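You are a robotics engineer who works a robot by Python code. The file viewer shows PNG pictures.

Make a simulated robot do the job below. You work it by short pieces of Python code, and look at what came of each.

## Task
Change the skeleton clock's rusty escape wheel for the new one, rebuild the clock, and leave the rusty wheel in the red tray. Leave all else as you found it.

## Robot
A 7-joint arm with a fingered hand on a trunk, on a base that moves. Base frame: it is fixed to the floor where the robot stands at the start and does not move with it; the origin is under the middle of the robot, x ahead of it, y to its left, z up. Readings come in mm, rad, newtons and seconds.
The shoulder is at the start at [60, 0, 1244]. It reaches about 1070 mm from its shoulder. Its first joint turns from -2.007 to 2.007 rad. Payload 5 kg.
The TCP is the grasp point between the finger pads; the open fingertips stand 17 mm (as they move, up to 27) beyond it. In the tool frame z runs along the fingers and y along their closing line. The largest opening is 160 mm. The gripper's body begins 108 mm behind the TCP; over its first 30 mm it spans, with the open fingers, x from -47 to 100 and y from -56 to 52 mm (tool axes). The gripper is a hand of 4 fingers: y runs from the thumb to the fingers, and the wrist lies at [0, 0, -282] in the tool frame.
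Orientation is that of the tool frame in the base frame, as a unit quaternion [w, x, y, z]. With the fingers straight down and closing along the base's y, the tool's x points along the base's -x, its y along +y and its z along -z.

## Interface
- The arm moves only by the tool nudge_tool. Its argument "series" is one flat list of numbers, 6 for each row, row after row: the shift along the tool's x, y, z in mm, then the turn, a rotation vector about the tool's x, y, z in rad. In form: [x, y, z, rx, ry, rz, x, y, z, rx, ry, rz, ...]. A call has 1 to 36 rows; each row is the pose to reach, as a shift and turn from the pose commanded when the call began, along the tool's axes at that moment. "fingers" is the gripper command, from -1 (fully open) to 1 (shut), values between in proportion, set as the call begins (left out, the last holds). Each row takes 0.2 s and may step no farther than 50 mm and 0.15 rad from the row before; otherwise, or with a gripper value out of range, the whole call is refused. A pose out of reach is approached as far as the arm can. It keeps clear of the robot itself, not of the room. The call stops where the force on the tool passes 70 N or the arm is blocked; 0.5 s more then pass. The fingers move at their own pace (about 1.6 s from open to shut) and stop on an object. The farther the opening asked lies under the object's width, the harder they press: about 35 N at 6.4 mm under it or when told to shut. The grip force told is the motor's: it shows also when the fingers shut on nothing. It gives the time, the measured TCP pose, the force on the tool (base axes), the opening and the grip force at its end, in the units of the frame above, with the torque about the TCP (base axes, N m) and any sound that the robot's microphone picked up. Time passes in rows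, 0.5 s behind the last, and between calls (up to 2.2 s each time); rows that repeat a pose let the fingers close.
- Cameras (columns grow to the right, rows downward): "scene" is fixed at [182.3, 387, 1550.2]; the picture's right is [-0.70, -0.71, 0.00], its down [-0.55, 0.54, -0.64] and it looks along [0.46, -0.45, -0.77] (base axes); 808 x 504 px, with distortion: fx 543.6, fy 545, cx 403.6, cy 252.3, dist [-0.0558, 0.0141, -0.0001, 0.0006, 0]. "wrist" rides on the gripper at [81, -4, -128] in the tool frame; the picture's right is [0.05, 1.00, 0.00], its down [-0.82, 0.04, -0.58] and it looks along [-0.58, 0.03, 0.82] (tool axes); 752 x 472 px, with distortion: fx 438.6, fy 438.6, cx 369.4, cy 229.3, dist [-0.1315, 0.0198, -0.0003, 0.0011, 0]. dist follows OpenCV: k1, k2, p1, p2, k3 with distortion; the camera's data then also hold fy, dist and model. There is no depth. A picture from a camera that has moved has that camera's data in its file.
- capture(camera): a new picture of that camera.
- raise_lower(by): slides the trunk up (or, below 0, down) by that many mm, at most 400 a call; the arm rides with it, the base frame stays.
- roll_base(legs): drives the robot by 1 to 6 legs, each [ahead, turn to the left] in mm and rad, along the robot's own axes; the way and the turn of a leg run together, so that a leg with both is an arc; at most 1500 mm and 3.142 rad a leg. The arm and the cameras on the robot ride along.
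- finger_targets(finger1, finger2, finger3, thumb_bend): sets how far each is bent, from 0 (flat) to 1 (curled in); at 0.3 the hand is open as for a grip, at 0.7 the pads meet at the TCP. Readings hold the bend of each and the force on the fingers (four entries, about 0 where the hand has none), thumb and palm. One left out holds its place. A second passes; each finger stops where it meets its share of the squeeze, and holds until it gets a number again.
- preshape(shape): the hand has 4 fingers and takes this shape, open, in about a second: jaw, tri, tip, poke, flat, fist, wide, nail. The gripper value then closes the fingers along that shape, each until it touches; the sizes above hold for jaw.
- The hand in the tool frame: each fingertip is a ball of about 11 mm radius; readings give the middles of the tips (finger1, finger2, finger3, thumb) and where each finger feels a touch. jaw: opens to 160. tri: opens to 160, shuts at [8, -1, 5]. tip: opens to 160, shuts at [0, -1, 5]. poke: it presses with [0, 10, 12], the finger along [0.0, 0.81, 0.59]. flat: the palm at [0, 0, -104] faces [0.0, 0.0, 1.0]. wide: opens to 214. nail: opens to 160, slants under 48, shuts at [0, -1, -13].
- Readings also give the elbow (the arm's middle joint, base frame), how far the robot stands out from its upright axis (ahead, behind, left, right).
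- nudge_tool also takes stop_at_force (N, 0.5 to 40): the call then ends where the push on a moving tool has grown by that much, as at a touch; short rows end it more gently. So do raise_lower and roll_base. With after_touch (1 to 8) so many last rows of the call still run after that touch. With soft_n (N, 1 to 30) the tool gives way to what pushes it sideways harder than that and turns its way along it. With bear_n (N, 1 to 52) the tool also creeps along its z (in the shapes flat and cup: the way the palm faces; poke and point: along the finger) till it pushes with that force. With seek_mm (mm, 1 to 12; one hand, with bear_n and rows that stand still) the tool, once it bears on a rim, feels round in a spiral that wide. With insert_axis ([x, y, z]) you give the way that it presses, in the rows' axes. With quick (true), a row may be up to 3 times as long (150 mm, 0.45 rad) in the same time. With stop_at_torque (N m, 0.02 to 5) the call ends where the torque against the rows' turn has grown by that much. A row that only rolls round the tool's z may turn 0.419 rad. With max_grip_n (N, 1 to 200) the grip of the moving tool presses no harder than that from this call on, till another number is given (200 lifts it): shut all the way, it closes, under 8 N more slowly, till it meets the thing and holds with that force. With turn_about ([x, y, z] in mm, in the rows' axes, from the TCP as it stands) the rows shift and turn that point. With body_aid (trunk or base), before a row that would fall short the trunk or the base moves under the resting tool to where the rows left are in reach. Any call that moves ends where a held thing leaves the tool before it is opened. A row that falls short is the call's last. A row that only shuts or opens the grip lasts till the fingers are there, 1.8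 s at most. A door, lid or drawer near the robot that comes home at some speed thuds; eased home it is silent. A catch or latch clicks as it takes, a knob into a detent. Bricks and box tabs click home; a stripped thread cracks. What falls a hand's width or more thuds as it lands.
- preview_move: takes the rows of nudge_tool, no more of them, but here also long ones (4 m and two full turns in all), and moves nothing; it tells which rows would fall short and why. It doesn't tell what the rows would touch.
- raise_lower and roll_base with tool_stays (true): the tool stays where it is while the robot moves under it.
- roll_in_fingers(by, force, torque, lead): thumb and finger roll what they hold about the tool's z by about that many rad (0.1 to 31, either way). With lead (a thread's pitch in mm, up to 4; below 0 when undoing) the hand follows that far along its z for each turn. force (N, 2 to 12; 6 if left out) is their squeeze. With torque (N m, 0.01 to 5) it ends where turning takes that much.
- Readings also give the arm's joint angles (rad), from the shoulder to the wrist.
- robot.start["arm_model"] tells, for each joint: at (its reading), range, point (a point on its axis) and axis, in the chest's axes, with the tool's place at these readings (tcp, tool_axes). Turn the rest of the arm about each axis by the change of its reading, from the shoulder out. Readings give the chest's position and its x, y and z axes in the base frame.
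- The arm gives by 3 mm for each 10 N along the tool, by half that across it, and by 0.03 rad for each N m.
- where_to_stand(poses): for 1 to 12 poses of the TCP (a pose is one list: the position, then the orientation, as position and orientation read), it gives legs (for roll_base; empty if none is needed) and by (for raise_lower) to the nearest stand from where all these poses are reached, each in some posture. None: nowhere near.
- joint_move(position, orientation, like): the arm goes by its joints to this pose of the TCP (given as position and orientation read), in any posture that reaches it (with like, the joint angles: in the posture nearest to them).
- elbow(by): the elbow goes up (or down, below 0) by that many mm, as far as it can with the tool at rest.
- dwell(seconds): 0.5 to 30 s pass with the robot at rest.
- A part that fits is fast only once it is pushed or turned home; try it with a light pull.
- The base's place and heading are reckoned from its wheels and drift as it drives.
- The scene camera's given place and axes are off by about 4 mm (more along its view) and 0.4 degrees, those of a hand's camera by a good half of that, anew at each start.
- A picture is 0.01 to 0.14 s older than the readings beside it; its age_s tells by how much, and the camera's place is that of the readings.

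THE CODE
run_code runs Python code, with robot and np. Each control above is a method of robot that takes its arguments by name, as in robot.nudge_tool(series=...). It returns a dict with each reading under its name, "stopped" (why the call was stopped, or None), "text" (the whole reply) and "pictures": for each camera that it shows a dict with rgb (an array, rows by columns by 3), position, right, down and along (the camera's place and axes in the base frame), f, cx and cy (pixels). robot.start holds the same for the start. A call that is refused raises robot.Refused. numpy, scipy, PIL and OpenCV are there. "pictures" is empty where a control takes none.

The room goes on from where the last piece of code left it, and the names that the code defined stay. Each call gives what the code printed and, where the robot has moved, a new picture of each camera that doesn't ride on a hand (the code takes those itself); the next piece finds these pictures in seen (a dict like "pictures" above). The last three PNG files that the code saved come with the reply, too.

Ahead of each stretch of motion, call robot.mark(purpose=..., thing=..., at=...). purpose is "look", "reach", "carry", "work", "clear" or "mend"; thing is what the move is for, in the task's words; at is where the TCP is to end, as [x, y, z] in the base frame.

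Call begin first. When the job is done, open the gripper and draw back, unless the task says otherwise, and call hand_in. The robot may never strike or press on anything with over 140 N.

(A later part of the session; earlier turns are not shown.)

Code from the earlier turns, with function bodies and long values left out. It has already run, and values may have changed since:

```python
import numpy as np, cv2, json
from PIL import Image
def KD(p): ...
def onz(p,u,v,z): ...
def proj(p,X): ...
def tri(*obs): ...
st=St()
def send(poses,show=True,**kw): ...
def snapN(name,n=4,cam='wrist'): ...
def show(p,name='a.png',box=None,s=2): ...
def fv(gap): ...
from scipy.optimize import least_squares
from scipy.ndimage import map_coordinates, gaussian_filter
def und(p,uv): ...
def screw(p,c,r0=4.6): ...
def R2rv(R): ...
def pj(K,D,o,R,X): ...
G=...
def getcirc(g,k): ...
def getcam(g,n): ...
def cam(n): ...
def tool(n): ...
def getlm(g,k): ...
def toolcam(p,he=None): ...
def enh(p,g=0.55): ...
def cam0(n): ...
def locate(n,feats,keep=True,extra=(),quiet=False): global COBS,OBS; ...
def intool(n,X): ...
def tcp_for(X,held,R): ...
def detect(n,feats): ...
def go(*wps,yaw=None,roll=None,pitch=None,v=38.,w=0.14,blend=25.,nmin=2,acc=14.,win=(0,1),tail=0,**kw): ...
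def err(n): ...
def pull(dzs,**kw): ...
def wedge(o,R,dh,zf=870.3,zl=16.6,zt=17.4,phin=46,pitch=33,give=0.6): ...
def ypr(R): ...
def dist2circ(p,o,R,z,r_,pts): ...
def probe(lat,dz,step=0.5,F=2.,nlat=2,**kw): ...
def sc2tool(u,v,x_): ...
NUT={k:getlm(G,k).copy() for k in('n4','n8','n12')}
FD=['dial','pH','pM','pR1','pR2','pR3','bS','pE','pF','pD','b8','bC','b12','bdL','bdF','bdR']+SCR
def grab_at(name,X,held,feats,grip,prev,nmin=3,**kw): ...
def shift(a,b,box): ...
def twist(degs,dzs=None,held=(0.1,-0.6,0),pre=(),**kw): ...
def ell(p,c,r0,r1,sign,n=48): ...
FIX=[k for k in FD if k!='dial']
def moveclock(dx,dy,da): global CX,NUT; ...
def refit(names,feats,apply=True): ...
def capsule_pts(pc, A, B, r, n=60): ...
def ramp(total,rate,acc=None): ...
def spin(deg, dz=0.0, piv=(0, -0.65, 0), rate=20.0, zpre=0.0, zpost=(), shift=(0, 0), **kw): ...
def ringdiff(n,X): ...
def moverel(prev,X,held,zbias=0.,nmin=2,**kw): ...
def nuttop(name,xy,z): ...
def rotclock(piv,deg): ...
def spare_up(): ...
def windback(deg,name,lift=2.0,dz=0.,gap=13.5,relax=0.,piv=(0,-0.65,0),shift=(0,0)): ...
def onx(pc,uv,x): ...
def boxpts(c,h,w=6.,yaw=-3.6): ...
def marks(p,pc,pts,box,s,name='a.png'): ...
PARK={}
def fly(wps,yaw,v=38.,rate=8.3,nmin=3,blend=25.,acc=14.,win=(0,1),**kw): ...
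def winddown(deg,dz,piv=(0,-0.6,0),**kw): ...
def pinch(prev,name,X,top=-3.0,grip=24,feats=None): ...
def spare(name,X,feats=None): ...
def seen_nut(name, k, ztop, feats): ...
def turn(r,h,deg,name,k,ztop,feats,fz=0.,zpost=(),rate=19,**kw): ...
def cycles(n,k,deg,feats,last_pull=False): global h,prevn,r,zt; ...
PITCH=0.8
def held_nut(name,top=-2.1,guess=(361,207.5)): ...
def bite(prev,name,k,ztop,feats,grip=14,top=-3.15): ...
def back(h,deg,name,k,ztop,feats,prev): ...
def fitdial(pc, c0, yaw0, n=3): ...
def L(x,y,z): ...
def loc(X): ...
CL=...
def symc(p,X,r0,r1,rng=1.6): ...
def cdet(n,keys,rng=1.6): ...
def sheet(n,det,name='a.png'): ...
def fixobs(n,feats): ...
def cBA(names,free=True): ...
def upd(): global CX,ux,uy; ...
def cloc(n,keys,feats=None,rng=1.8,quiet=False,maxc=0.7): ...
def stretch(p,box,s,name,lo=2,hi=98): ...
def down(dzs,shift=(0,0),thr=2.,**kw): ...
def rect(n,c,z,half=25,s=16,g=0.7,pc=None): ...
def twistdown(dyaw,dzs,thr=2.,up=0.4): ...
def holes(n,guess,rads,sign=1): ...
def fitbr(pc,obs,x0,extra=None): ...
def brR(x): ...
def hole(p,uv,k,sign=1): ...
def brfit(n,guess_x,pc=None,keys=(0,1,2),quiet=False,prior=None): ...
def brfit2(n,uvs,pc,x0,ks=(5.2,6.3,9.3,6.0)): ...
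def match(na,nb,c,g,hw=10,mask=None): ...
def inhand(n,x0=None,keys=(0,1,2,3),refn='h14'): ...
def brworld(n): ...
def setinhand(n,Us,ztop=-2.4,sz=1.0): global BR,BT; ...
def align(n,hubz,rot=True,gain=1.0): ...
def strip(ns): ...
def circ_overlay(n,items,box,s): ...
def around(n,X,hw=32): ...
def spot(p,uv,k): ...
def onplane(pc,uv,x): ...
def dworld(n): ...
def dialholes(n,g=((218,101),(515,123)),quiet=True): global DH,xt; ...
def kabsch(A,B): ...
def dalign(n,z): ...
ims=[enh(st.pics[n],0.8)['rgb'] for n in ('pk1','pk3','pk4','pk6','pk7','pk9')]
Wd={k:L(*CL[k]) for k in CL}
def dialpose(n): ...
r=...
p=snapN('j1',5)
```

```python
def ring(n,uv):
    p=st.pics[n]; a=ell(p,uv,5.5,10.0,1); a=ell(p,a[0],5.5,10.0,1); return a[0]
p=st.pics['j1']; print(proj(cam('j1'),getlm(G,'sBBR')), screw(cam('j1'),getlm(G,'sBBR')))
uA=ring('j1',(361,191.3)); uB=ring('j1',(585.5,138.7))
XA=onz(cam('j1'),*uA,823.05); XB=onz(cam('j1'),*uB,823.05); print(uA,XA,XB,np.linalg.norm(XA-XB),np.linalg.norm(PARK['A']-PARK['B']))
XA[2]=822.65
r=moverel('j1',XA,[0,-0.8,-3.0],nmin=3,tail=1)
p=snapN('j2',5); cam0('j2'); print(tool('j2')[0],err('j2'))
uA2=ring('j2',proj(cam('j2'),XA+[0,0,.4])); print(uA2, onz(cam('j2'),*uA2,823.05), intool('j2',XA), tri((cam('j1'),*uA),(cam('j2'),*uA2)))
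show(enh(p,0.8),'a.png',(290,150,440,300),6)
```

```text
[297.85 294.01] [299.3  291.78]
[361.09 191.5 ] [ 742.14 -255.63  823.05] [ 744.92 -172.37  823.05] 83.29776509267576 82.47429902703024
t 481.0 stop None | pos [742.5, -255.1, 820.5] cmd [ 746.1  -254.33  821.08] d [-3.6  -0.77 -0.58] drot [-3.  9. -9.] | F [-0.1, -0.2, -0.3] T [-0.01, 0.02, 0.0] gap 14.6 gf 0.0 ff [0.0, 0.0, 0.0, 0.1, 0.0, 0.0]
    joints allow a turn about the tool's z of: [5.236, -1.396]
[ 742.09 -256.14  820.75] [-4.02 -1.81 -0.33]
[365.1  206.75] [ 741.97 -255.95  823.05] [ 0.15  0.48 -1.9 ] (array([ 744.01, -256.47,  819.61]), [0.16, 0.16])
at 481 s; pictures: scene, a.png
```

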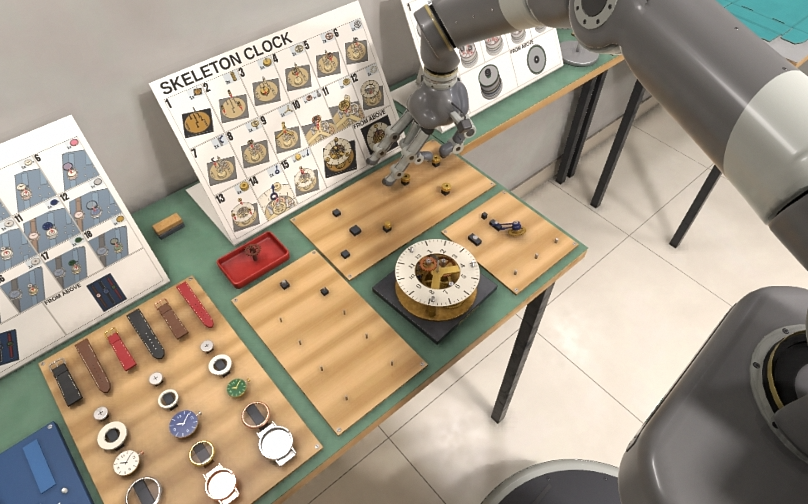

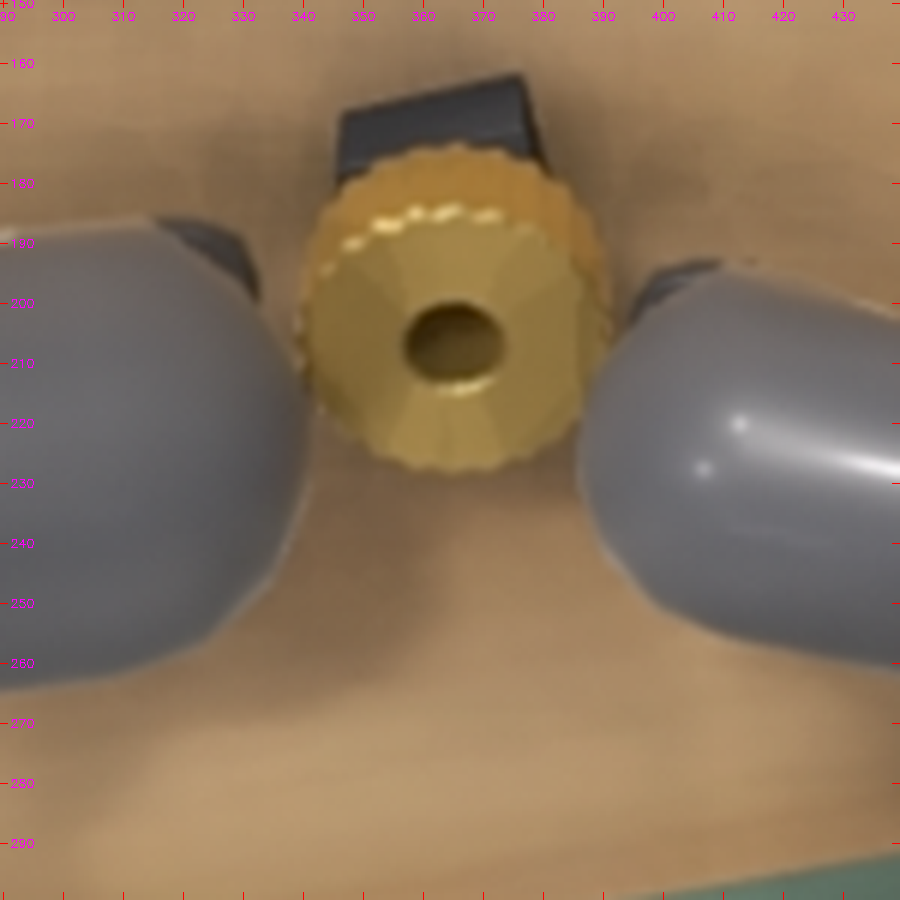

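```python
def nutsize(n,z,uv=None):
    p=st.pics[n]; pc=toolcam(p); u=ring(n,uv if uv is not None else (362,206)); c=onz(pc,*u,z-0.4); c[2]=z
    g=gaussian_filter(p['rgb'].astype(float),(0.5,0.5,0)); Y=(g[...,0]+g[...,1])/2-g[...,2]; Y=Y/(g.sum(-1)+30)
    rs=[]
    for a in np.radians(np.r_[np.arange(-215,-144,2.5)]):
        rr=np.arange(6.5,11,0.05); uvs=proj(pc,c+np.c_[rr*np.cos(a),rr*np.sin(a),0*rr]); v=map_coordinates(Y,[uvs[:,1],uvs[:,0]],order=1); dv=-np.gradient(v); w=np.clip(dv-0.5*dv.max(),0,None); rs.append((rr*w).sum()/w.sum())
    return u,np.median(rs),np.std(rs)
for n,z in (('j2',-3.),('pk3',9.3),('pk6',9.6),('j1',9.9)):
    print(n,nutsize(n,z,None if z<0 else (361.5,191.5)))
# silhouette width
def width(n,v0,v1,u0):
    p=st.pics[n]; g=p['rgb'].astype(float); Y=((g[...,0]+g[...,1])/2-g[...,2])/(g.sum(-1)+30); pr=Y[v0:v1].mean(0); uu=np.arange(u0-34,u0+34,0.1); v=map_coordinates(pr,[uu],order=3); dv=np.gradient(v); h=len(uu)//2
    wl=np.clip(dv[:h//2]-.5*dv[:h//2].max(),0,None); wr=np.clip(-dv[-h//2:]-.5*(-dv[-h//2:]).max(),0,None); return (uu[-len(wr):]*wr).sum()/wr.sum()-(uu[:h//2]*wl).sum()/wl.sum()
print(width('j2',198,206,365),width('j1',184,191,361),width('pk3',183,190,362),width('pk6',185,192,362))
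print(err('pk3') if 'Tpk3' in G else None, err('pk6') if 'Tpk6' in G else None, st.pics['pk3']['read']['position'])
```

```text
j2 (array([364.91, 206.75]), np.float64(9.542923872442545), np.float64(0.20502846550918888))
pk3 (array([361.95, 190.11]), np.float64(9.513955398394117), np.float64(0.27350146661699376))
pk6 (array([362.66, 192.04]), np.float64(9.57520849372873), np.float64(0.2965068523450363))
j1 (array([361.09, 191.5 ]), np.float64(9.549504100888973), np.float64(0.2403948131241833))
54.56616579433938 48.41809961658504 48.501568381902985 48.363554636334754
None None [743.1, -253.7, 832.0]
at 481 s; pictures: none, as the robot has not moved
```

```python
d=st.R@np.array([0.2,1.0,0]); d[2]=-0.5
r=send([(st.p+d,st.R)]*3,fingers=1,max_grip_n=14); print(r['fingertips'])
p=snapN('j3',4); show(enh(p,0.8),'a.png',(290,150,440,300),6)
```

```text
t 482.1 stop None | pos [743.2, -254.1, 820.2] cmd [ 746.26 -253.32  820.58] d [-3.06 -0.78 -0.38] drot [-3.  7. -9.] | F [0.5, 0.1, 2.0] T [0.01, 0.04, 0.01] gap 9.4 gf 14.1 ff [0.0, 12.0, 0.1, 0.0, 11.6, 0.0]
    mean force: [-0.24, -0.06, 1.46] / touch: [-, [0.2, 8.3, -1.8], -, [2.8, -10.2, -2.2]] / joints allow a turn about the tool's z of: [5.236, -1.396]
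[[29.4, 113.8, -5.8], [-0.4, 15.1, -11.8], [-30.4, 114.5, -7.8], [-0.4, -18.1, -13.4]]
at 482 s; pictures: scene, a.png
```

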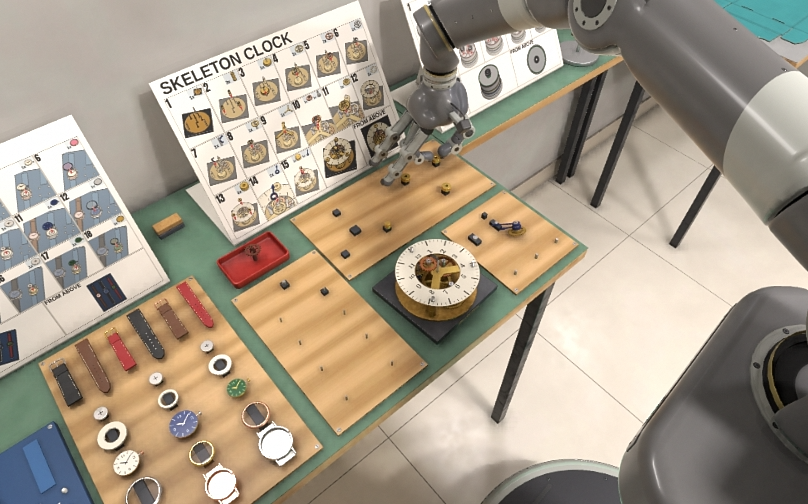

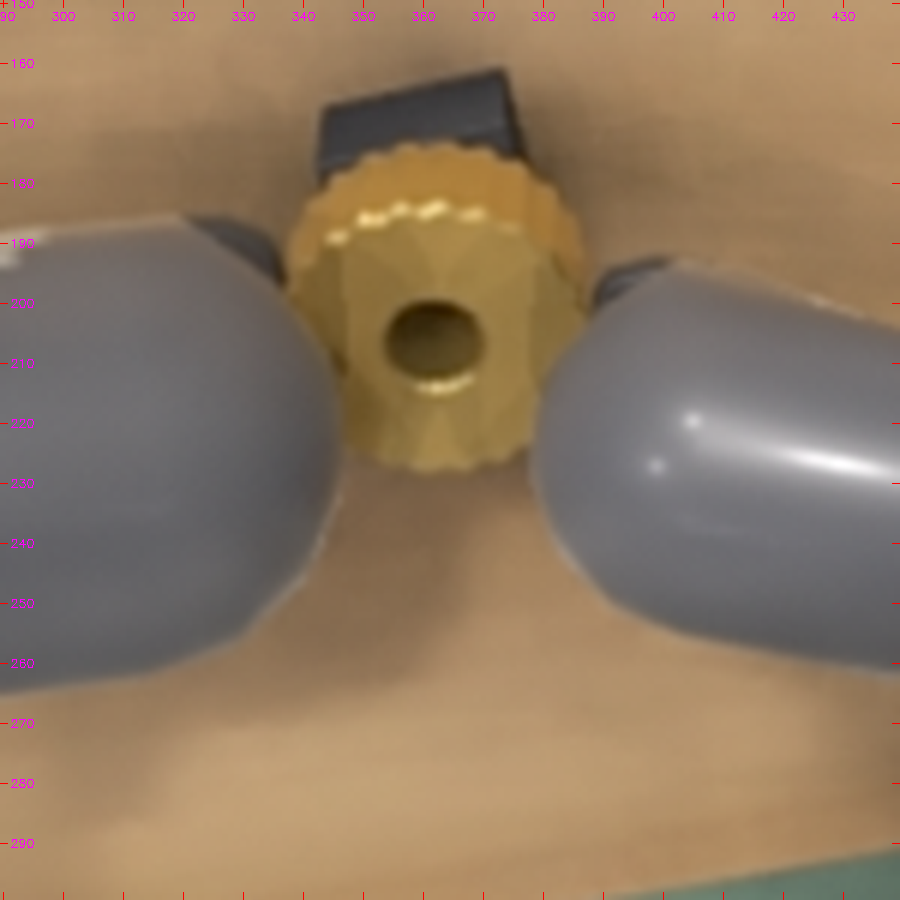

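```python
robot.mark(purpose='carry',thing='a dial nut',at=[492.7,-76.,868.8])
X=NUT['n4']; P=np.array([X[0]+1.3,X[1]-0.2,880.5])
r=go(st.p+[0,0,22],np.array([690,-220,885.]),np.array([520,-100,900.]),P+[0,0,10],P,yaw=-107,v=34,acc=10,win=(0.12,0.85),tail=1)
p=snapN('j4',5); locate('j4',FD,keep=False); show(enh(p,0.8),'a.png',None,1.6)
def nutheld(n,z=-2.8):
    u=ring(n,(361.8,206.5)); c=onz(toolcam(st.pics[n]),*u,z-0.4); c[2]=z; return u,c
u,c=nutheld('j4'); print(u,c,nutheld('j3')); t,Rt=tool('j4'); print('nut top - stud',t+Rt@c-X)
```

```text
t 486.0 stop None | pos [491.4, -75.6, 883.9] cmd [493.95 -76.36 880.5 ] d [-2.55  0.76  3.4 ] drot [-5. 14. -4.] | F [0.1, 1.0, -0.4] T [-0.02, -0.02, -0.02] gap 8.4 gf 14.1 ff [0.1, 11.3, 0.0, 0.1, 11.3, 0.0]
    touch: [-, [-1.1, 8.7, -2.0], -, [2.7, -10.0, -2.8]] / joints allow a turn about the tool's z of: [4.189, -3.84]
j4 tool [492.37 -76.35 882.87] -cmd [-1.58  0.01  2.37] rot [-4.79 11.77 -5.44] sd [0.05 0.05 0.08] | used {'t1': 0.3, 't2': 0.2, 't3': 0.8, 't5': 0.8, 't6': 0.2, 'pM': 0.3, 'pR2': 0.4, 'pR3': 0.5, 'sRFR': 0.3, 'sRBL': 0.7, 'dial_i': 0.2, 'dial_o': 0.2} bad []
[361.51 206.13] [ 0.96 -1.16 -2.8 ] (array([361.88, 206.36]), array([ 0.87, -1.02, -2.8 ]))
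nut top - stud [-1.06  1.08 17.83]
at 486 s; pictures: scene, a.png
```

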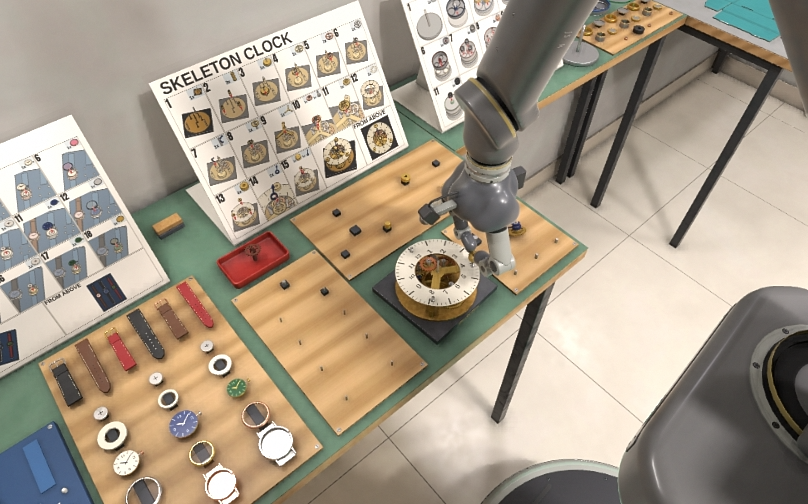

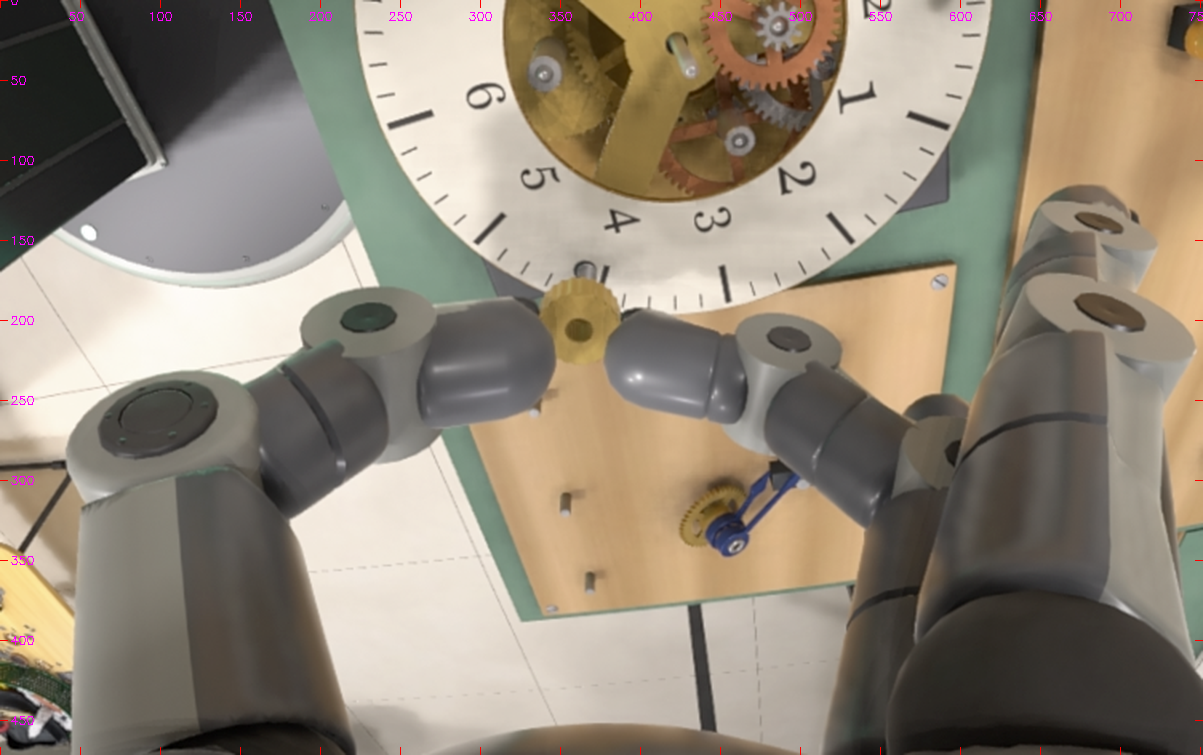

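```python
r=moverel('j4',X+[0,0,12.3],c,nmin=2,tail=1)
p=snapN('j5',5); locate('j5',FD,keep=False,quiet=True); u,c=nutheld('j5'); t,Rt=tool('j5'); print(u,'nut top - stud',t+Rt@c-X,'rot',1000*R2rv(Rt@st.R.T))
Image.fromarray(np.hstack([show(enh(st.pics[n],0.8),None,(330,160,395,235),8) for n in ('j3','j5')])).save('a.png')
```

```text
t 486.9 stop None | pos [493.4, -77.3, 877.2] cmd [495.01 -77.44 874.97] d [-1.61  0.14  2.23] drot [-4. 12. -4.] | F [0.8, 0.1, -0.2] T [0.0, 0.03, -0.01] gap 8.4 gf 13.7 ff [0.0, 11.4, 0.0, 0.0, 11.3, 0.1]
    touch: [-, [-1.3, 7.5, -1.4], -, [3.0, -10.0, -1.9]] / joints allow a turn about the tool's z of: [4.189, -3.84]
[361.48 206.13] nut top - stud [-0.34  0.6  11.84] rot [-4.44 11.81 -4.7 ]
at 487 s; pictures: scene, a.png
```

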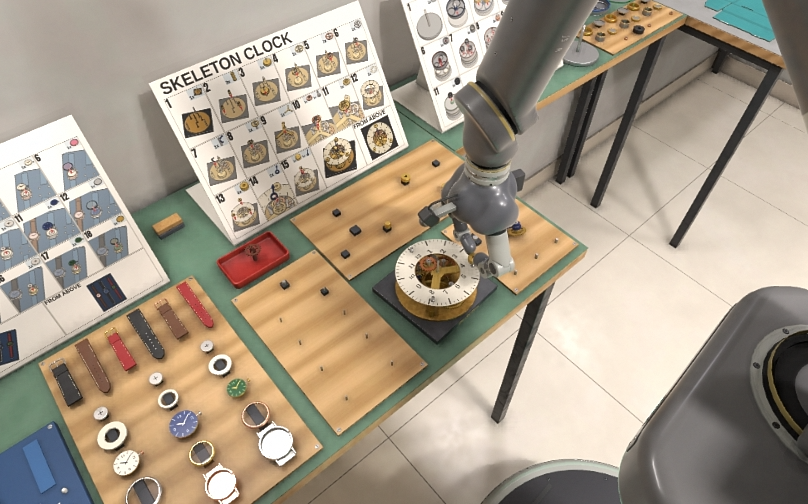

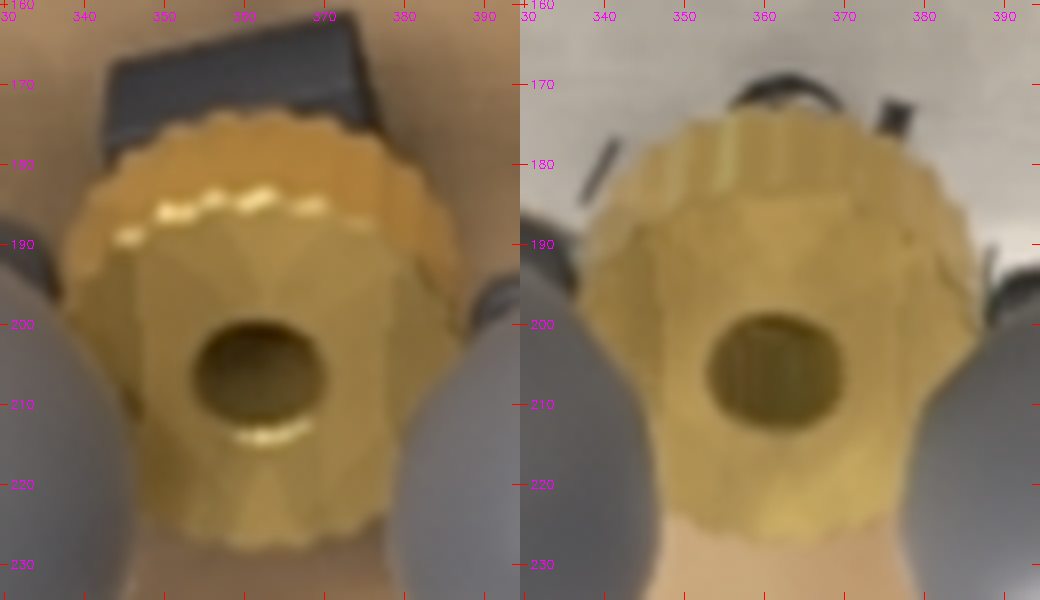

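```python
r=down([-0.8,-1.8,-3,-4.5,-6,-7.2,-8.1,-8.8,-9.4,-10],shift=(0.35,-0.55),thr=2.8)
p=snapN('j6',5); locate('j6',FD,keep=False,quiet=True); u,c=nutheld('j6'); t,Rt=tool('j6'); print(u,'nut top - stud',t+Rt@c-X, 'err',err('j6')); print(nuttop('j6',X[:2],871.7))
Image.fromarray(np.hstack([show(enh(st.pics[n],0.8),None,(330,160,395,235),8) for n in ('j5','j6')])).save('a.png')
```

```text
t 488.9 stop stopped in row 7: the force on the tool changed by as much as was asked; the commanded pose now lies on the row's line, as far along as the tool got | pos [494.1, -77.5, 869.4] cmd [495.36 -77.99 864.97] d [-1.26  0.49  4.43] drot [-4. 12. -4.] | F [-1.8, 0.1, 0.0] T [-0.03, 0.0, -0.05] gap 7.6 gf 14.0 ff [0.0, 11.2, 0.0, 0.1, 11.8, 0.0]
    touch: [-, [-0.8, 8.1, -2.0], -, [2.3, -9.4, -2.5]] / joints allow a turn about the tool's z of: [4.189, -3.84] / stopped in row 7: the force on the tool changed by as much as was asked; the commanded pose now lies on the row's line, as far along as the tool got
stopped between -7.2 -8.1 st.p [495.36 -77.99 867.32]
[361.69 205.46] nut top - stud [0.11 0.24 3.83] err [-1.94  0.55  1.55]
bore ring [361.69 205.44] [15.   17.84] z 871.64 off 0.04
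871.2442123167599
at 489 s; pictures: scene, a.png
```

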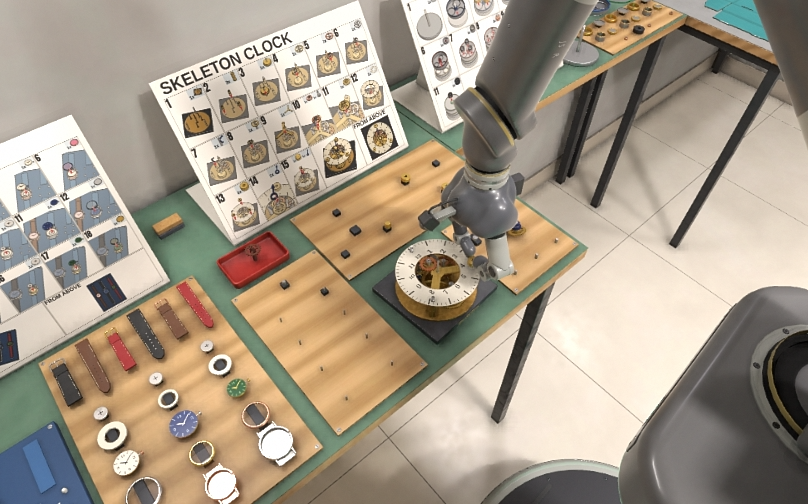

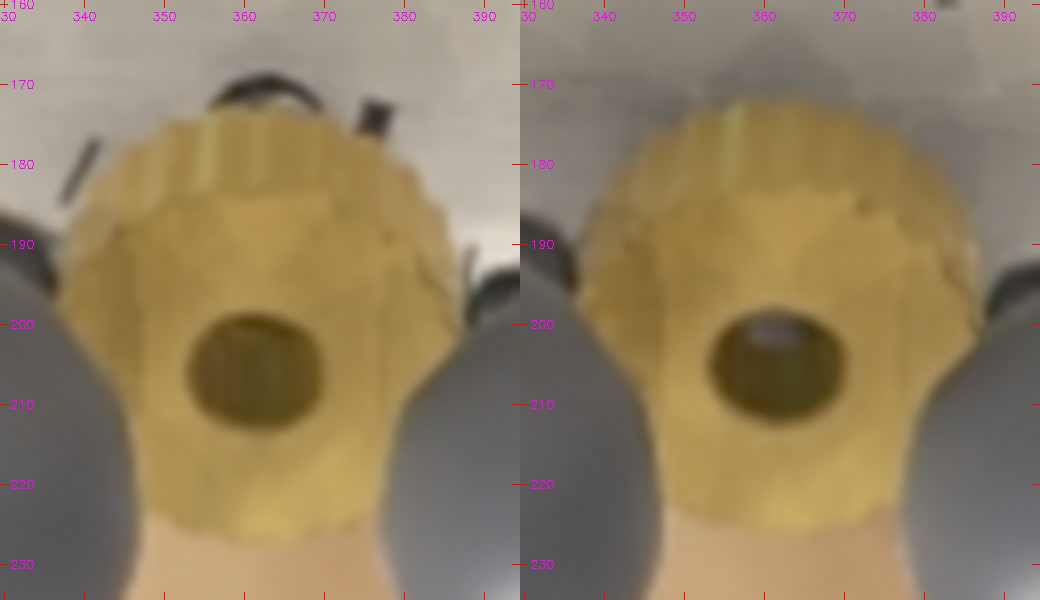

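```python
robot.mark(purpose='work',thing='a dial nut',at=[492.7,-76.,865.3])
k='n4'; zt=871.6; h=intool('j6',np.r_[X[:2],zt]); print(h)
r=dict(st.last); r['mean force']=[-0.8,0,0.3]
r,h,zs=turn(r,h,-208,'t',k,zt,FD,fz=1.8); zt+=PITCH*(-208)/360; prevn='t'
show(enh(st.pics['t'],0.8),'a.png',None,1.6)
```

```text
[ 0.97 -1.14 -2.73]
t 491.8 stop None | pos [493.0, -73.2, 868.4] cmd [494.34 -75.23 866.36] d [-1.34  2.03  2.04] drot [ -1.   2. -10.] | F [0.6, 1.8, -0.9] T [0.02, -0.01, 0.04] gap 7.2 gf 13.9 ff [0.0, 12.1, 0.0, 0.0, 11.4, 0.0]
    touch: [-, [-2.0, 7.9, -0.8], -, [2.3, -9.7, -1.1]] / joints allow a turn about the tool's z of: [0.698, -6.283]
   t in tool [ 1.21 -1.27 -2.38] top seen nan (exp 871.14) off nan err [-1.74  0.83  2.39]
at 492 s; pictures: scene, a.png
```

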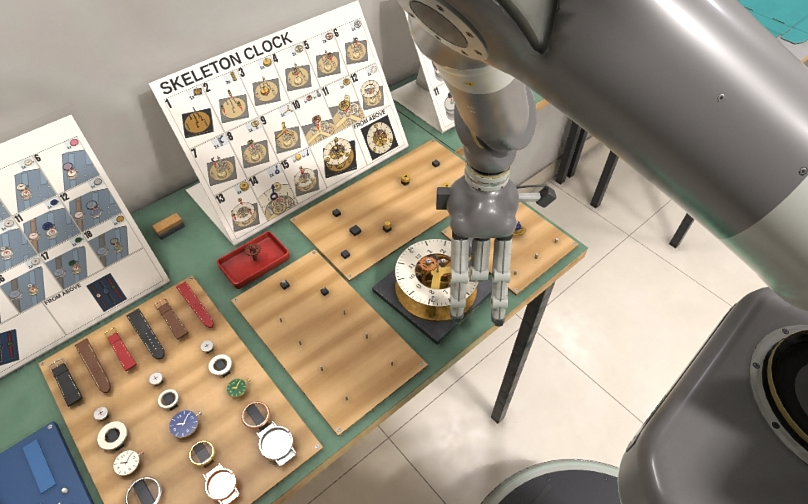

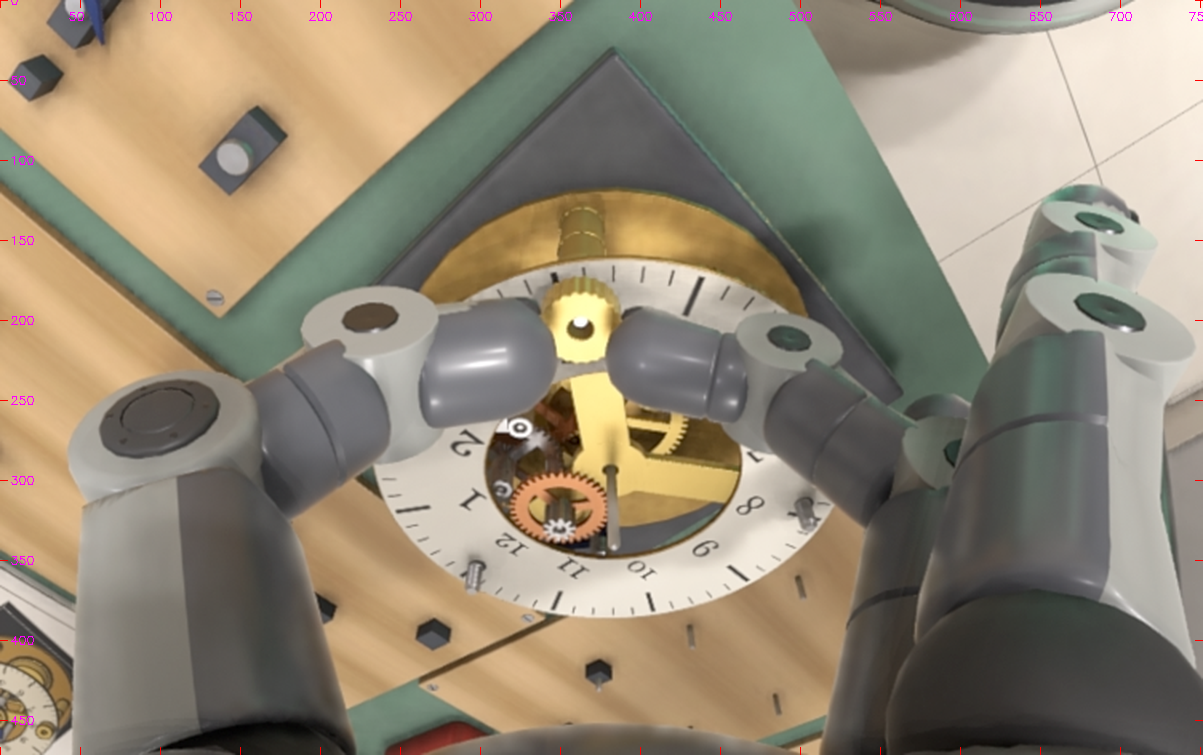

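```python
def nutz(name,k,z0,rr=2.95):
    p=st.pics[name]; pc=cam(name); g=(cv2.cvtColor(p['rgb'],cv2.COLOR_RGB2GRAY).astype(np.float32)/255)**1.5
    xy=NUT[k][:2]; a0=np.arctan2(*(xy-np.array(pc['position'])[:2])[::-1]); A=a0+np.radians(np.arange(-105,106,7.))
    def sc(z,dy):
        c=np.r_[xy+dy*np.array([-np.sin(a0),np.cos(a0)]),z]; D=np.c_[np.cos(A),np.sin(A),0*A]; o=proj(pc,c+D*(rr+.3)); i=proj(pc,c+D*(rr-.3))
        return np.mean(np.tanh((map_coordinates(g,[o[:,1],o[:,0]],order=1)-map_coordinates(g,[i[:,1],i[:,0]],order=1))/0.3))
    b=max((sc(z,dy),z,dy) for z in np.arange(z0-2.5,z0+2.5,0.1) for dy in np.arange(-0.6,0.61,0.2)); return round(b[1]-0.4,2),round(b[2],1),round(b[0],2)
print(nutz('j6','n4',872),nutz('t','n4',871.5))
_seen_old=seen_nut
def seen_nut(name,k,ztop,feats):
    locate(name,feats,keep=False,quiet=True); X=np.r_[NUT[k][:2],ztop]; h=intool(name,X); zs,off,q=nutz(name,k,ztop+0.4)
    print('  ',name,'in tool',h,'top seen %.2f (exp %.2f) off %.1f q %.2f'%(zs,ztop,off,q),'err',err(name)); return h,zs
Image.fromarray(np.hstack([show(enh(st.pics[n],0.8),None,(330,160,395,235),8) for n in ('j6','t')])).save('a.png')
```

```text
(np.float64(871.4), np.float64(0.0), np.float32(0.5)) (np.float64(871.4), np.float64(0.4), np.float32(0.93))
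at 492 s; pictures: a.png
```

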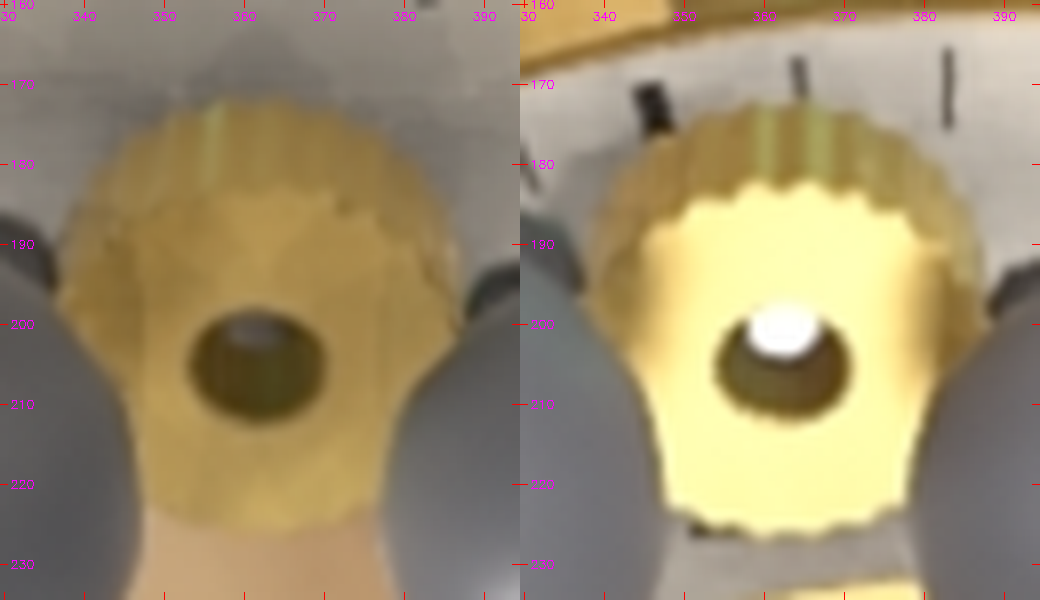

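```python
ok=cycles(2,'n4',-208,FD); print(ok,zt,st.yaw)
Image.fromarray(np.hstack([show(enh(st.pics[n],0.8),None,(330,160,395,235),8) for n in ('b','t')])).save('a.png')
```

```text
t 495.0 stop None | pos [491.4, -76.5, 867.6] cmd [495.16 -76.45 865.42] d [-3.76 -0.05  2.18] drot [-4.  5.  0.] | F [0.3, 0.6, -0.1] T [-0.01, -0.01, -0.01] gap 13.6 gf 0.1 ff [0.1, 0.0, 0.0, 0.1, 0.0, 0.0]
    joints allow a turn about the tool's z of: [4.189, -3.84]
w err [-2.62 -0.48  1.77]
   w in tool [ 0.75 -0.14 -3.96] top seen 870.94 (exp 871.14) off 0.0 q 0.57 err [-2.62 -0.48  1.77]
   pads on edge 7.8 9.2
   bite d [0.53 0.46 0.8 ] t 497.4 gap 6.7 gf 13.5 F [-2.3, 1.4, -3.7] touch [None, [0.7, 7.2, -1.8], None, [-0.6, -10.1, -1.8]] None
   b in tool [-0.29 -1.12 -2.83] top seen 871.04 (exp 871.14) off 0.0 q 0.54 err [-1.91 -0.25  0.49]
t 500.5 stop None | pos [491.5, -75.3, 867.3] cmd [493.27 -75.17 866.13] d [-1.77 -0.13  1.17] drot [  1.   7. -10.] | F [2.2, 0.9, 0.4] T [0.0, -0.03, -0.03] gap 6.7 gf 13.7 ff [0.0, 12.9, 0.0, 0.0, 12.9, 0.0]
    touch: [-, [1.6, 7.8, -0.6], -, [-0.3, -9.6, -1.7]] / joints allow a turn about the tool's z of: [0.698, -6.283]
   t in tool [-0.02 -0.68 -2.41] top seen 870.98 (exp 870.68) off 0.0 q 0.93 err [-1.13 -0.52  2.13]
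t 504.0 stop None | pos [492.5, -74.9, 867.9] cmd [494.52 -75.71 865.48] d [-2.02  0.81  2.42] drot [-4.  9. -4.] | F [0.3, -0.1, 0.6] T [0.0, -0.03, 0.03] gap 14.0 gf 0.0 ff [0.0, 0.0, 0.0, 0.0, 0.0, 0.1]
    joints allow a turn about the tool's z of: [4.189, -3.84]
w err [-1.95  0.9   2.24]
   w in tool [-1.29  0.45 -2.95] top seen 870.38 (exp 870.68) off 0.0 q 0.58 err [-1.95  0.9   2.24]
   bite d [ 0.49 -1.23  0.  ] t 505.1 gap 7.4 gf 14.0 F [0.69, 0.85, 1.12] touch [None, [0.8, 7.8, -1.6], None, [-1.7, -9.2, -2.2]] None
   b in tool [-0.8  -0.56 -3.07] top seen 870.48 (exp 870.68) off 0.0 q 0.50 err [-1.62  1.36  2.12]
t 508.1 stop None | pos [491.0, -76.4, 867.3] cmd [493.37 -77.61 865.38] d [-2.37  1.21  1.92] drot [ -1.   2. -17.] | F [1.4, 2.4, -0.5] T [0.0, -0.01, 0.05] gap 6.8 gf 13.9 ff [0.0, 12.7, 0.0, 0.1, 11.7, 0.1]
    touch: [-, [-1.1, 6.8, -1.4], -, [-1.4, -8.6, -0.7]] / joints allow a turn about the tool's z of: [0.698, -6.283]
   t in tool [-0.55 -0.73 -2.65] top seen 870.51 (exp 870.21) off 0.2 q 0.92 err [-1.65  1.58  2.18]
True 870.2133333333335 -315
at 508 s; pictures: scene, a.png
```

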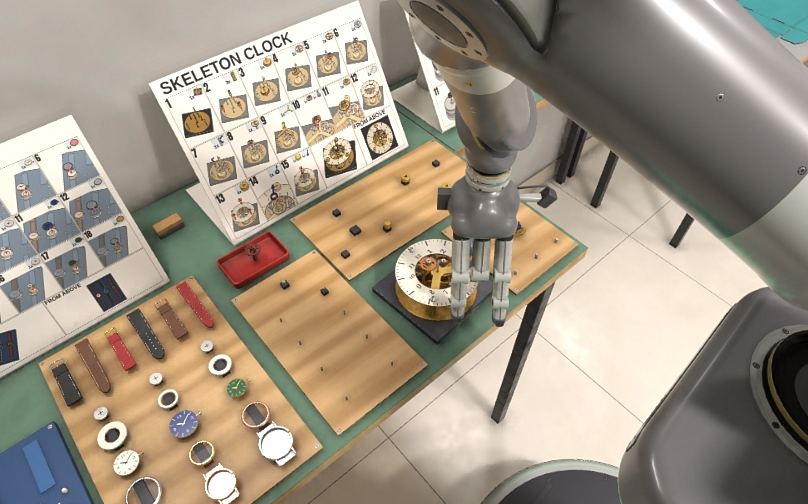

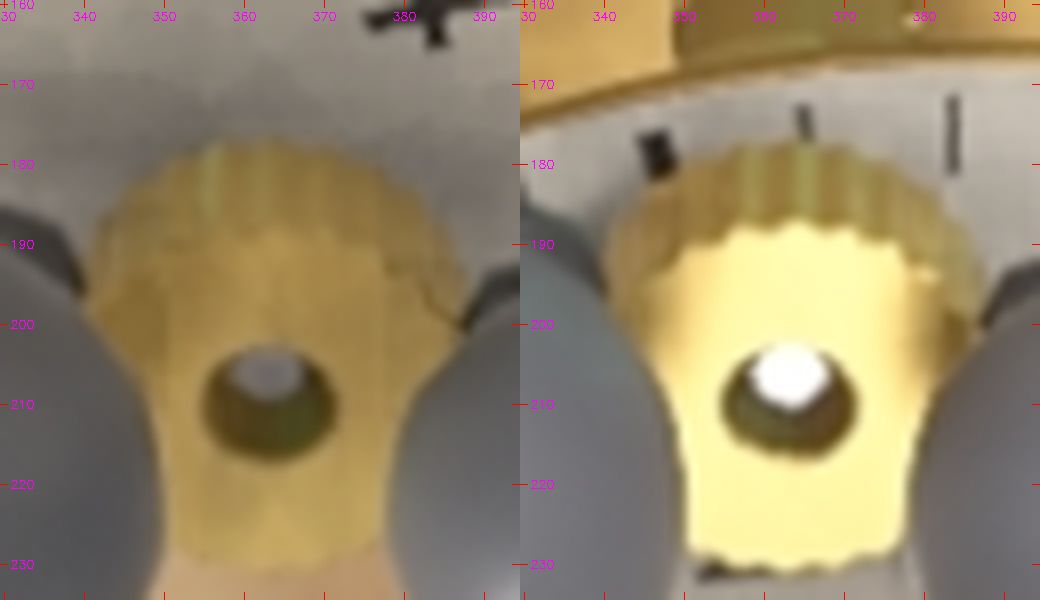

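```python
def back(h,deg,name,k,ztop,feats,prev,top=-2.85):
    t,Rt=tool(prev); F=np.array(st.last['force'],float); X=np.r_[NUT[k][:2],ztop]
    d=tcp_for(X,[0,-0.6,top],Rt)-t
    r=windback(deg,name,lift=2.2,dz=0,relax=d[2]+F[2]*0.15,shift=d[:2]*0.6+F[:2]*0.1,piv=(0,-0.6,0)); seen_nut(name,k,ztop,feats); return r
ok=cycles(3,'n4',-208,FD); print(ok,zt,st.yaw)
Image.fromarray(np.hstack([show(enh(st.pics[n],0.8),None,(330,160,395,235),8) for n in ('b','t')])).save('a.png')
```

```text
t 511.6 stop None | pos [492.0, -77.0, 867.6] cmd [494.8  -77.8  865.11] d [-2.8   0.8   2.49] drot [-4.  5.  0.] | F [-0.5, 0.3, 0.3] T [-0.01, -0.01, -0.03] gap 14.4 gf 0.1 ff [0.1, 0.0, 0.1, 0.1, 0.0, 0.1]
    joints allow a turn about the tool's z of: [4.189, -3.84]
w err [-1.51  0.48  2.58]
   w in tool [ 0.91 -0.96 -2.53] top seen 869.91 (exp 870.21) off 0.0 q 0.53 err [-1.51  0.48  2.58]
   bite d [-0.06  0.78 -0.88] t 512.6 gap 9.6 gf 13.6 F [0.0, -0.3, 1.69] touch [None, [0.0, 8.1, -2.1], None, [1.9, -8.6, -1.7]] None
   b in tool [ 0.62 -0.29 -3.1 ] top seen 869.91 (exp 870.21) off 0.0 q 0.49 err [-2.02  0.17  2.89]
t 515.8 stop None | pos [491.7, -74.5, 867.1] cmd [494.88 -75.73 864.32] d [-3.18  1.23  2.78] drot [ -4.   5. -17.] | F [-0.8, 0.0, 2.8] T [-0.02, 0.04, -0.01] gap 9.2 gf 13.9 ff [0.1, 12.7, 0.0, 0.0, 11.9, 0.0]
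    touch: [-, [-0.1, 9.3, -1.8], -, [1.7, -9.7, -1.9]] / joints allow a turn about the tool's z of: [0.698, -6.283]
   t in tool [ 0.9  -0.39 -2.93] top seen 870.15 (exp 869.75) off 0.2 q 0.93 err [-1.86  0.47  2.49]
t 518.8 stop None | pos [493.7, -76.2, 866.7] cmd [495.32 -76.62 864.83] d [-1.62  0.42  1.87] drot [-5.  6.  0.] | F [0.0, -0.5, 0.0] T [0.04, 0.01, 0.0] gap 13.7 gf 0.0 ff [0.0, 0.0, 0.1, 0.0, 0.0, 0.0]
    joints allow a turn about the tool's z of: [4.189, -3.84]
w err [-0.6   0.34  1.75]
   w in tool [-0.52 -2.04 -3.15] top seen 869.65 (exp 869.75) off 0.0 q 0.58 err [-0.6   0.34  1.75]
   bite d [-1.22 -0.05  0.  ] t 519.9 gap 8.9 gf 14.2 F [1.37, 0.23, 1.18] touch [None, [2.8, 8.7, -1.1], None, [-1.2, -8.5, -2.7]] None
   b in tool [-0.18 -0.32 -3.39] top seen 869.65 (exp 869.75) off 0.0 q 0.51 err [-1.12  0.58  1.53]
t 522.9 stop None | pos [491.8, -75.4, 867.2] cmd [493.56 -76.63 864.76] d [-1.76  1.23  2.44] drot [ -3.   7. -15.] | F [1.6, 3.0, 0.4] T [-0.02, -0.01, 0.05] gap 7.3 gf 14.5 ff [0.0, 11.8, 0.0, 0.1, 11.6, 0.1]
    touch: [-, [2.4, 8.3, -0.5], -, [-2.0, -10.0, -1.7]] / joints allow a turn about the tool's z of: [0.698, -6.283]
   t in tool [ 0.12 -1.03 -2.51] top seen 869.69 (exp 869.29) off 0.2 q 0.92 err [-1.56  1.29  2.02]
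t 526.2 stop None | pos [493.1, -76.5, 866.1] cmd [494.84 -77.17 864.48] d [-1.74  0.67  1.62] drot [-8.  4. -1.] | F [0.8, -0.7, 0.5] T [0.01, 0.04, -0.04] gap 13.6 gf 0.0 ff [0.1, 0.0, 0.1, 0.0, 0.0, 0.0]
    joints allow a turn about the tool's z of: [4.189, -3.84]
w err [-1.44  0.45  1.64]
   w in tool [ 0.29 -0.89 -3.16] top seen 869.19 (exp 869.29) off 0.0 q 0.61 err [-1.44  0.45  1.64]
   bite d [-0.15  0.29  0.  ] t 527.7 gap 7.5 gf 14.2 F [1.15, -0.85, 1.4] touch [None, [-1.8, 7.7, -1.8], None, [3.3, -8.9, -1.8]] None
   b in tool [ 0.37 -0.38 -2.68] top seen 869.09 (exp 869.29) off 0.0 q 0.49 err [-1.8   0.24  2.13]
t 530.7 stop None | pos [492.3, -74.3, 867.0] cmd [494.56 -75.99 864.48] d [-2.26  1.69  2.52] drot [ -0.   6. -12.] | F [2.1, 0.9, 0.1] T [0.02, 0.0, 0.01] gap 6.4 gf 13.6 ff [0.0, 11.9, 0.0, 0.0, 12.2, 0.1]
    touch: [-, [-2.4, 7.8, -0.9], -, [3.1, -8.9, -1.0]] / joints allow a turn about the tool's z of: [0.698, -6.283]
   t in tool [ 0.27 -2.55 -2.04] top seen 870.73 (exp 868.83) off 0.6 q 0.11 err [-3.52  1.84  2.32]
True 868.8266666666669 -315
at 531 s; pictures: scene, a.png
```

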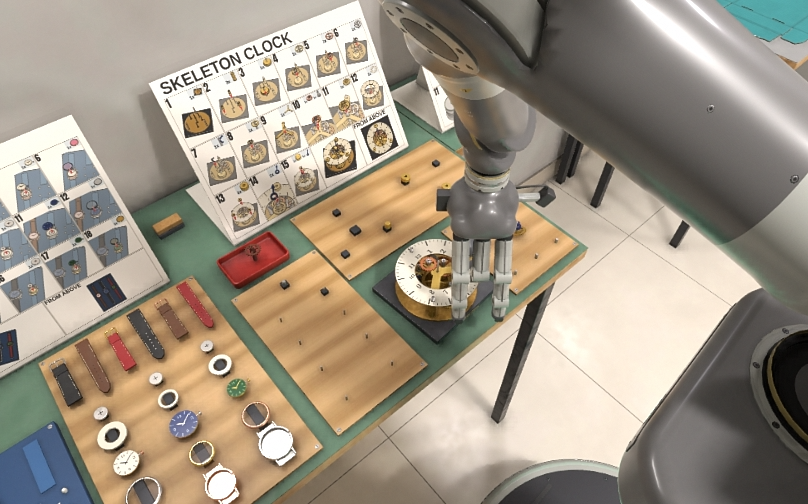

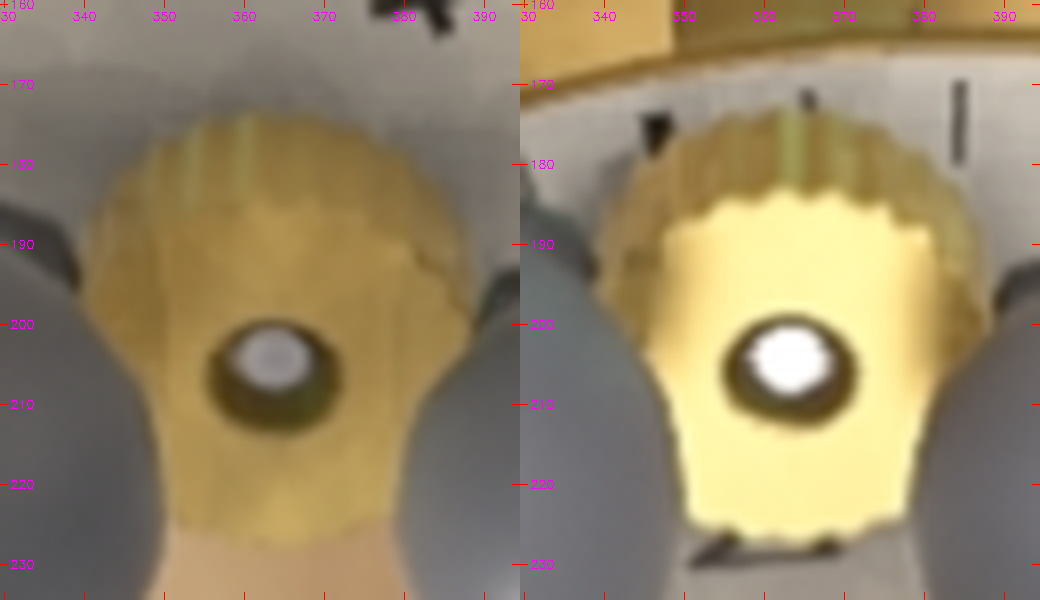

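```python
p=snapN('j7',6); locate('j7',FD,keep=False); print(intool('j7',np.r_[NUT['n4'][:2],868.8]))
locate('j7',FIX,keep=False); print(intool('j7',np.r_[NUT['n4'][:2],868.8]))
pts=np.array([getlm(G,k) for k in FIX]+[getlm(G,'t%d'%i) for i in range(1,13)]+[L(*CL[k]) for k in CL])
marks(enh(p,0.8),cam('j7'),pts,(0,0,752,472),1.8,'a.png')
```

```text
j7 tool [491.04 -74.16 866.82] -cmd [-3.53  1.84  2.34] rot [ -0.82   7.09 -10.15] sd [0.11 0.1  0.15] | used {'dial_i': 0.2, 'dial_o': 0.4} bad ['t1', 't5', 't9', 't10', 't11', 'pD', 'b8']
[ 0.26 -2.55 -1.99]
j7 tool [493.52 -75.18 865.84] -cmd [-1.04  0.82  1.36] rot [ -1.21   7.68 -11.36] sd [0.6 0.6 0.6] | used {} bad ['pF', 'pD', 'b8']
[ 1.33 -0.08 -2.95]
at 531 s; pictures: a.png
```

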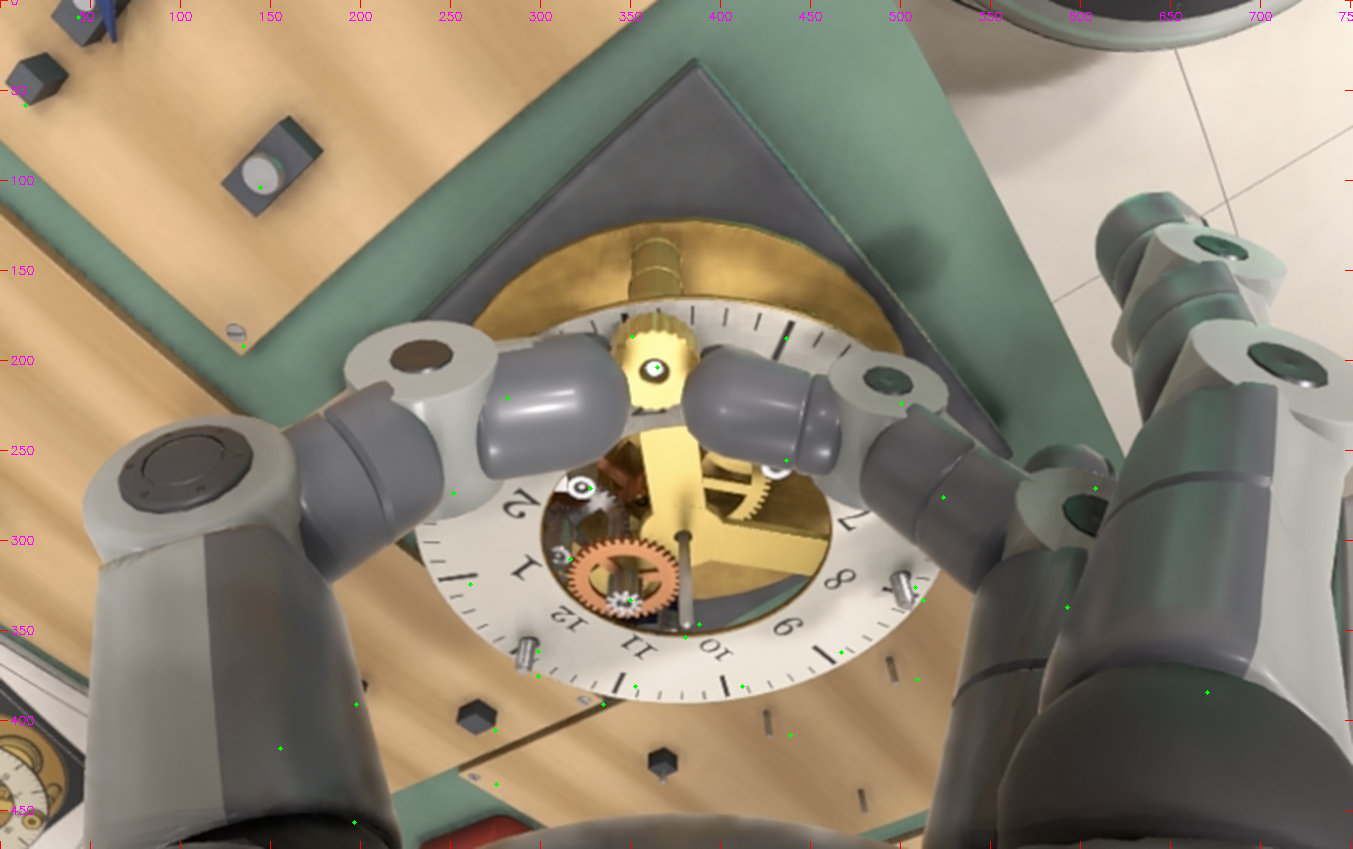

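```python
print(st.pics['j7'].get('age_s'), st.last['robot x, y, heading'] if 'robot x, y, heading' in st.last else None)
G['Tj7']=np.array([-0.3,0.3,0.4,0,0,0.])
r=back(h,208,'w','n4',zt,FD,'j7')
locate('w',FD,keep=False)
r,h=bite('w','b','n4',zt,FD)
```

```text
0.141 [-3.9, -0.0, -0.003]
t 534.2 stop None | pos [493.6, -75.9, 865.7] cmd [495.16 -77.02 864.24] d [-1.56  1.12  1.46] drot [-3.  8. -1.] | F [0.0, 0.9, -0.3] T [-0.04, 0.03, 0.03] gap 14.2 gf 0.1 ff [0.0, 0.0, 0.0, 0.0, 0.1, 0.0]
    joints allow a turn about the tool's z of: [4.189, -3.84]
w err [-1.41  0.27  2.17]
   w in tool [ 0.22 -1.23 -2.42] top seen 868.63 (exp 868.83) off 0.2 q 0.55 err [-1.41  0.27  2.17]
w tool [493.75 -76.74 866.41] -cmd [-1.41  0.27  2.17] rot [-2.8   4.55 -4.38] sd [0.04 0.05 0.07] | used {'t1': 0.4, 't2': 0.3, 't5': 0.2, 't6': 0.2, 'pM': 0.5, 'pR2': 0.8, 'pR3': 0.4, 'sRFR': 0.3, 'dial_i': 0.2, 'dial_o': 0.3} bad ['t3', 'sRBL', 'sBFR']
   bite d [-0.43  0.32 -0.98] t 535.2 gap 10.2 gf 13.7 F [0.58, -0.07, 1.62] touch [None, [1.1, 8.9, -1.9], None, [1.1, -8.7, -1.4]] None
   b in tool [ 0.4  -0.33 -3.77] top seen 868.63 (exp 868.83) off 0.0 q 0.50 err [-1.91  0.05  1.8 ]
at 535 s; pictures: scene
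```

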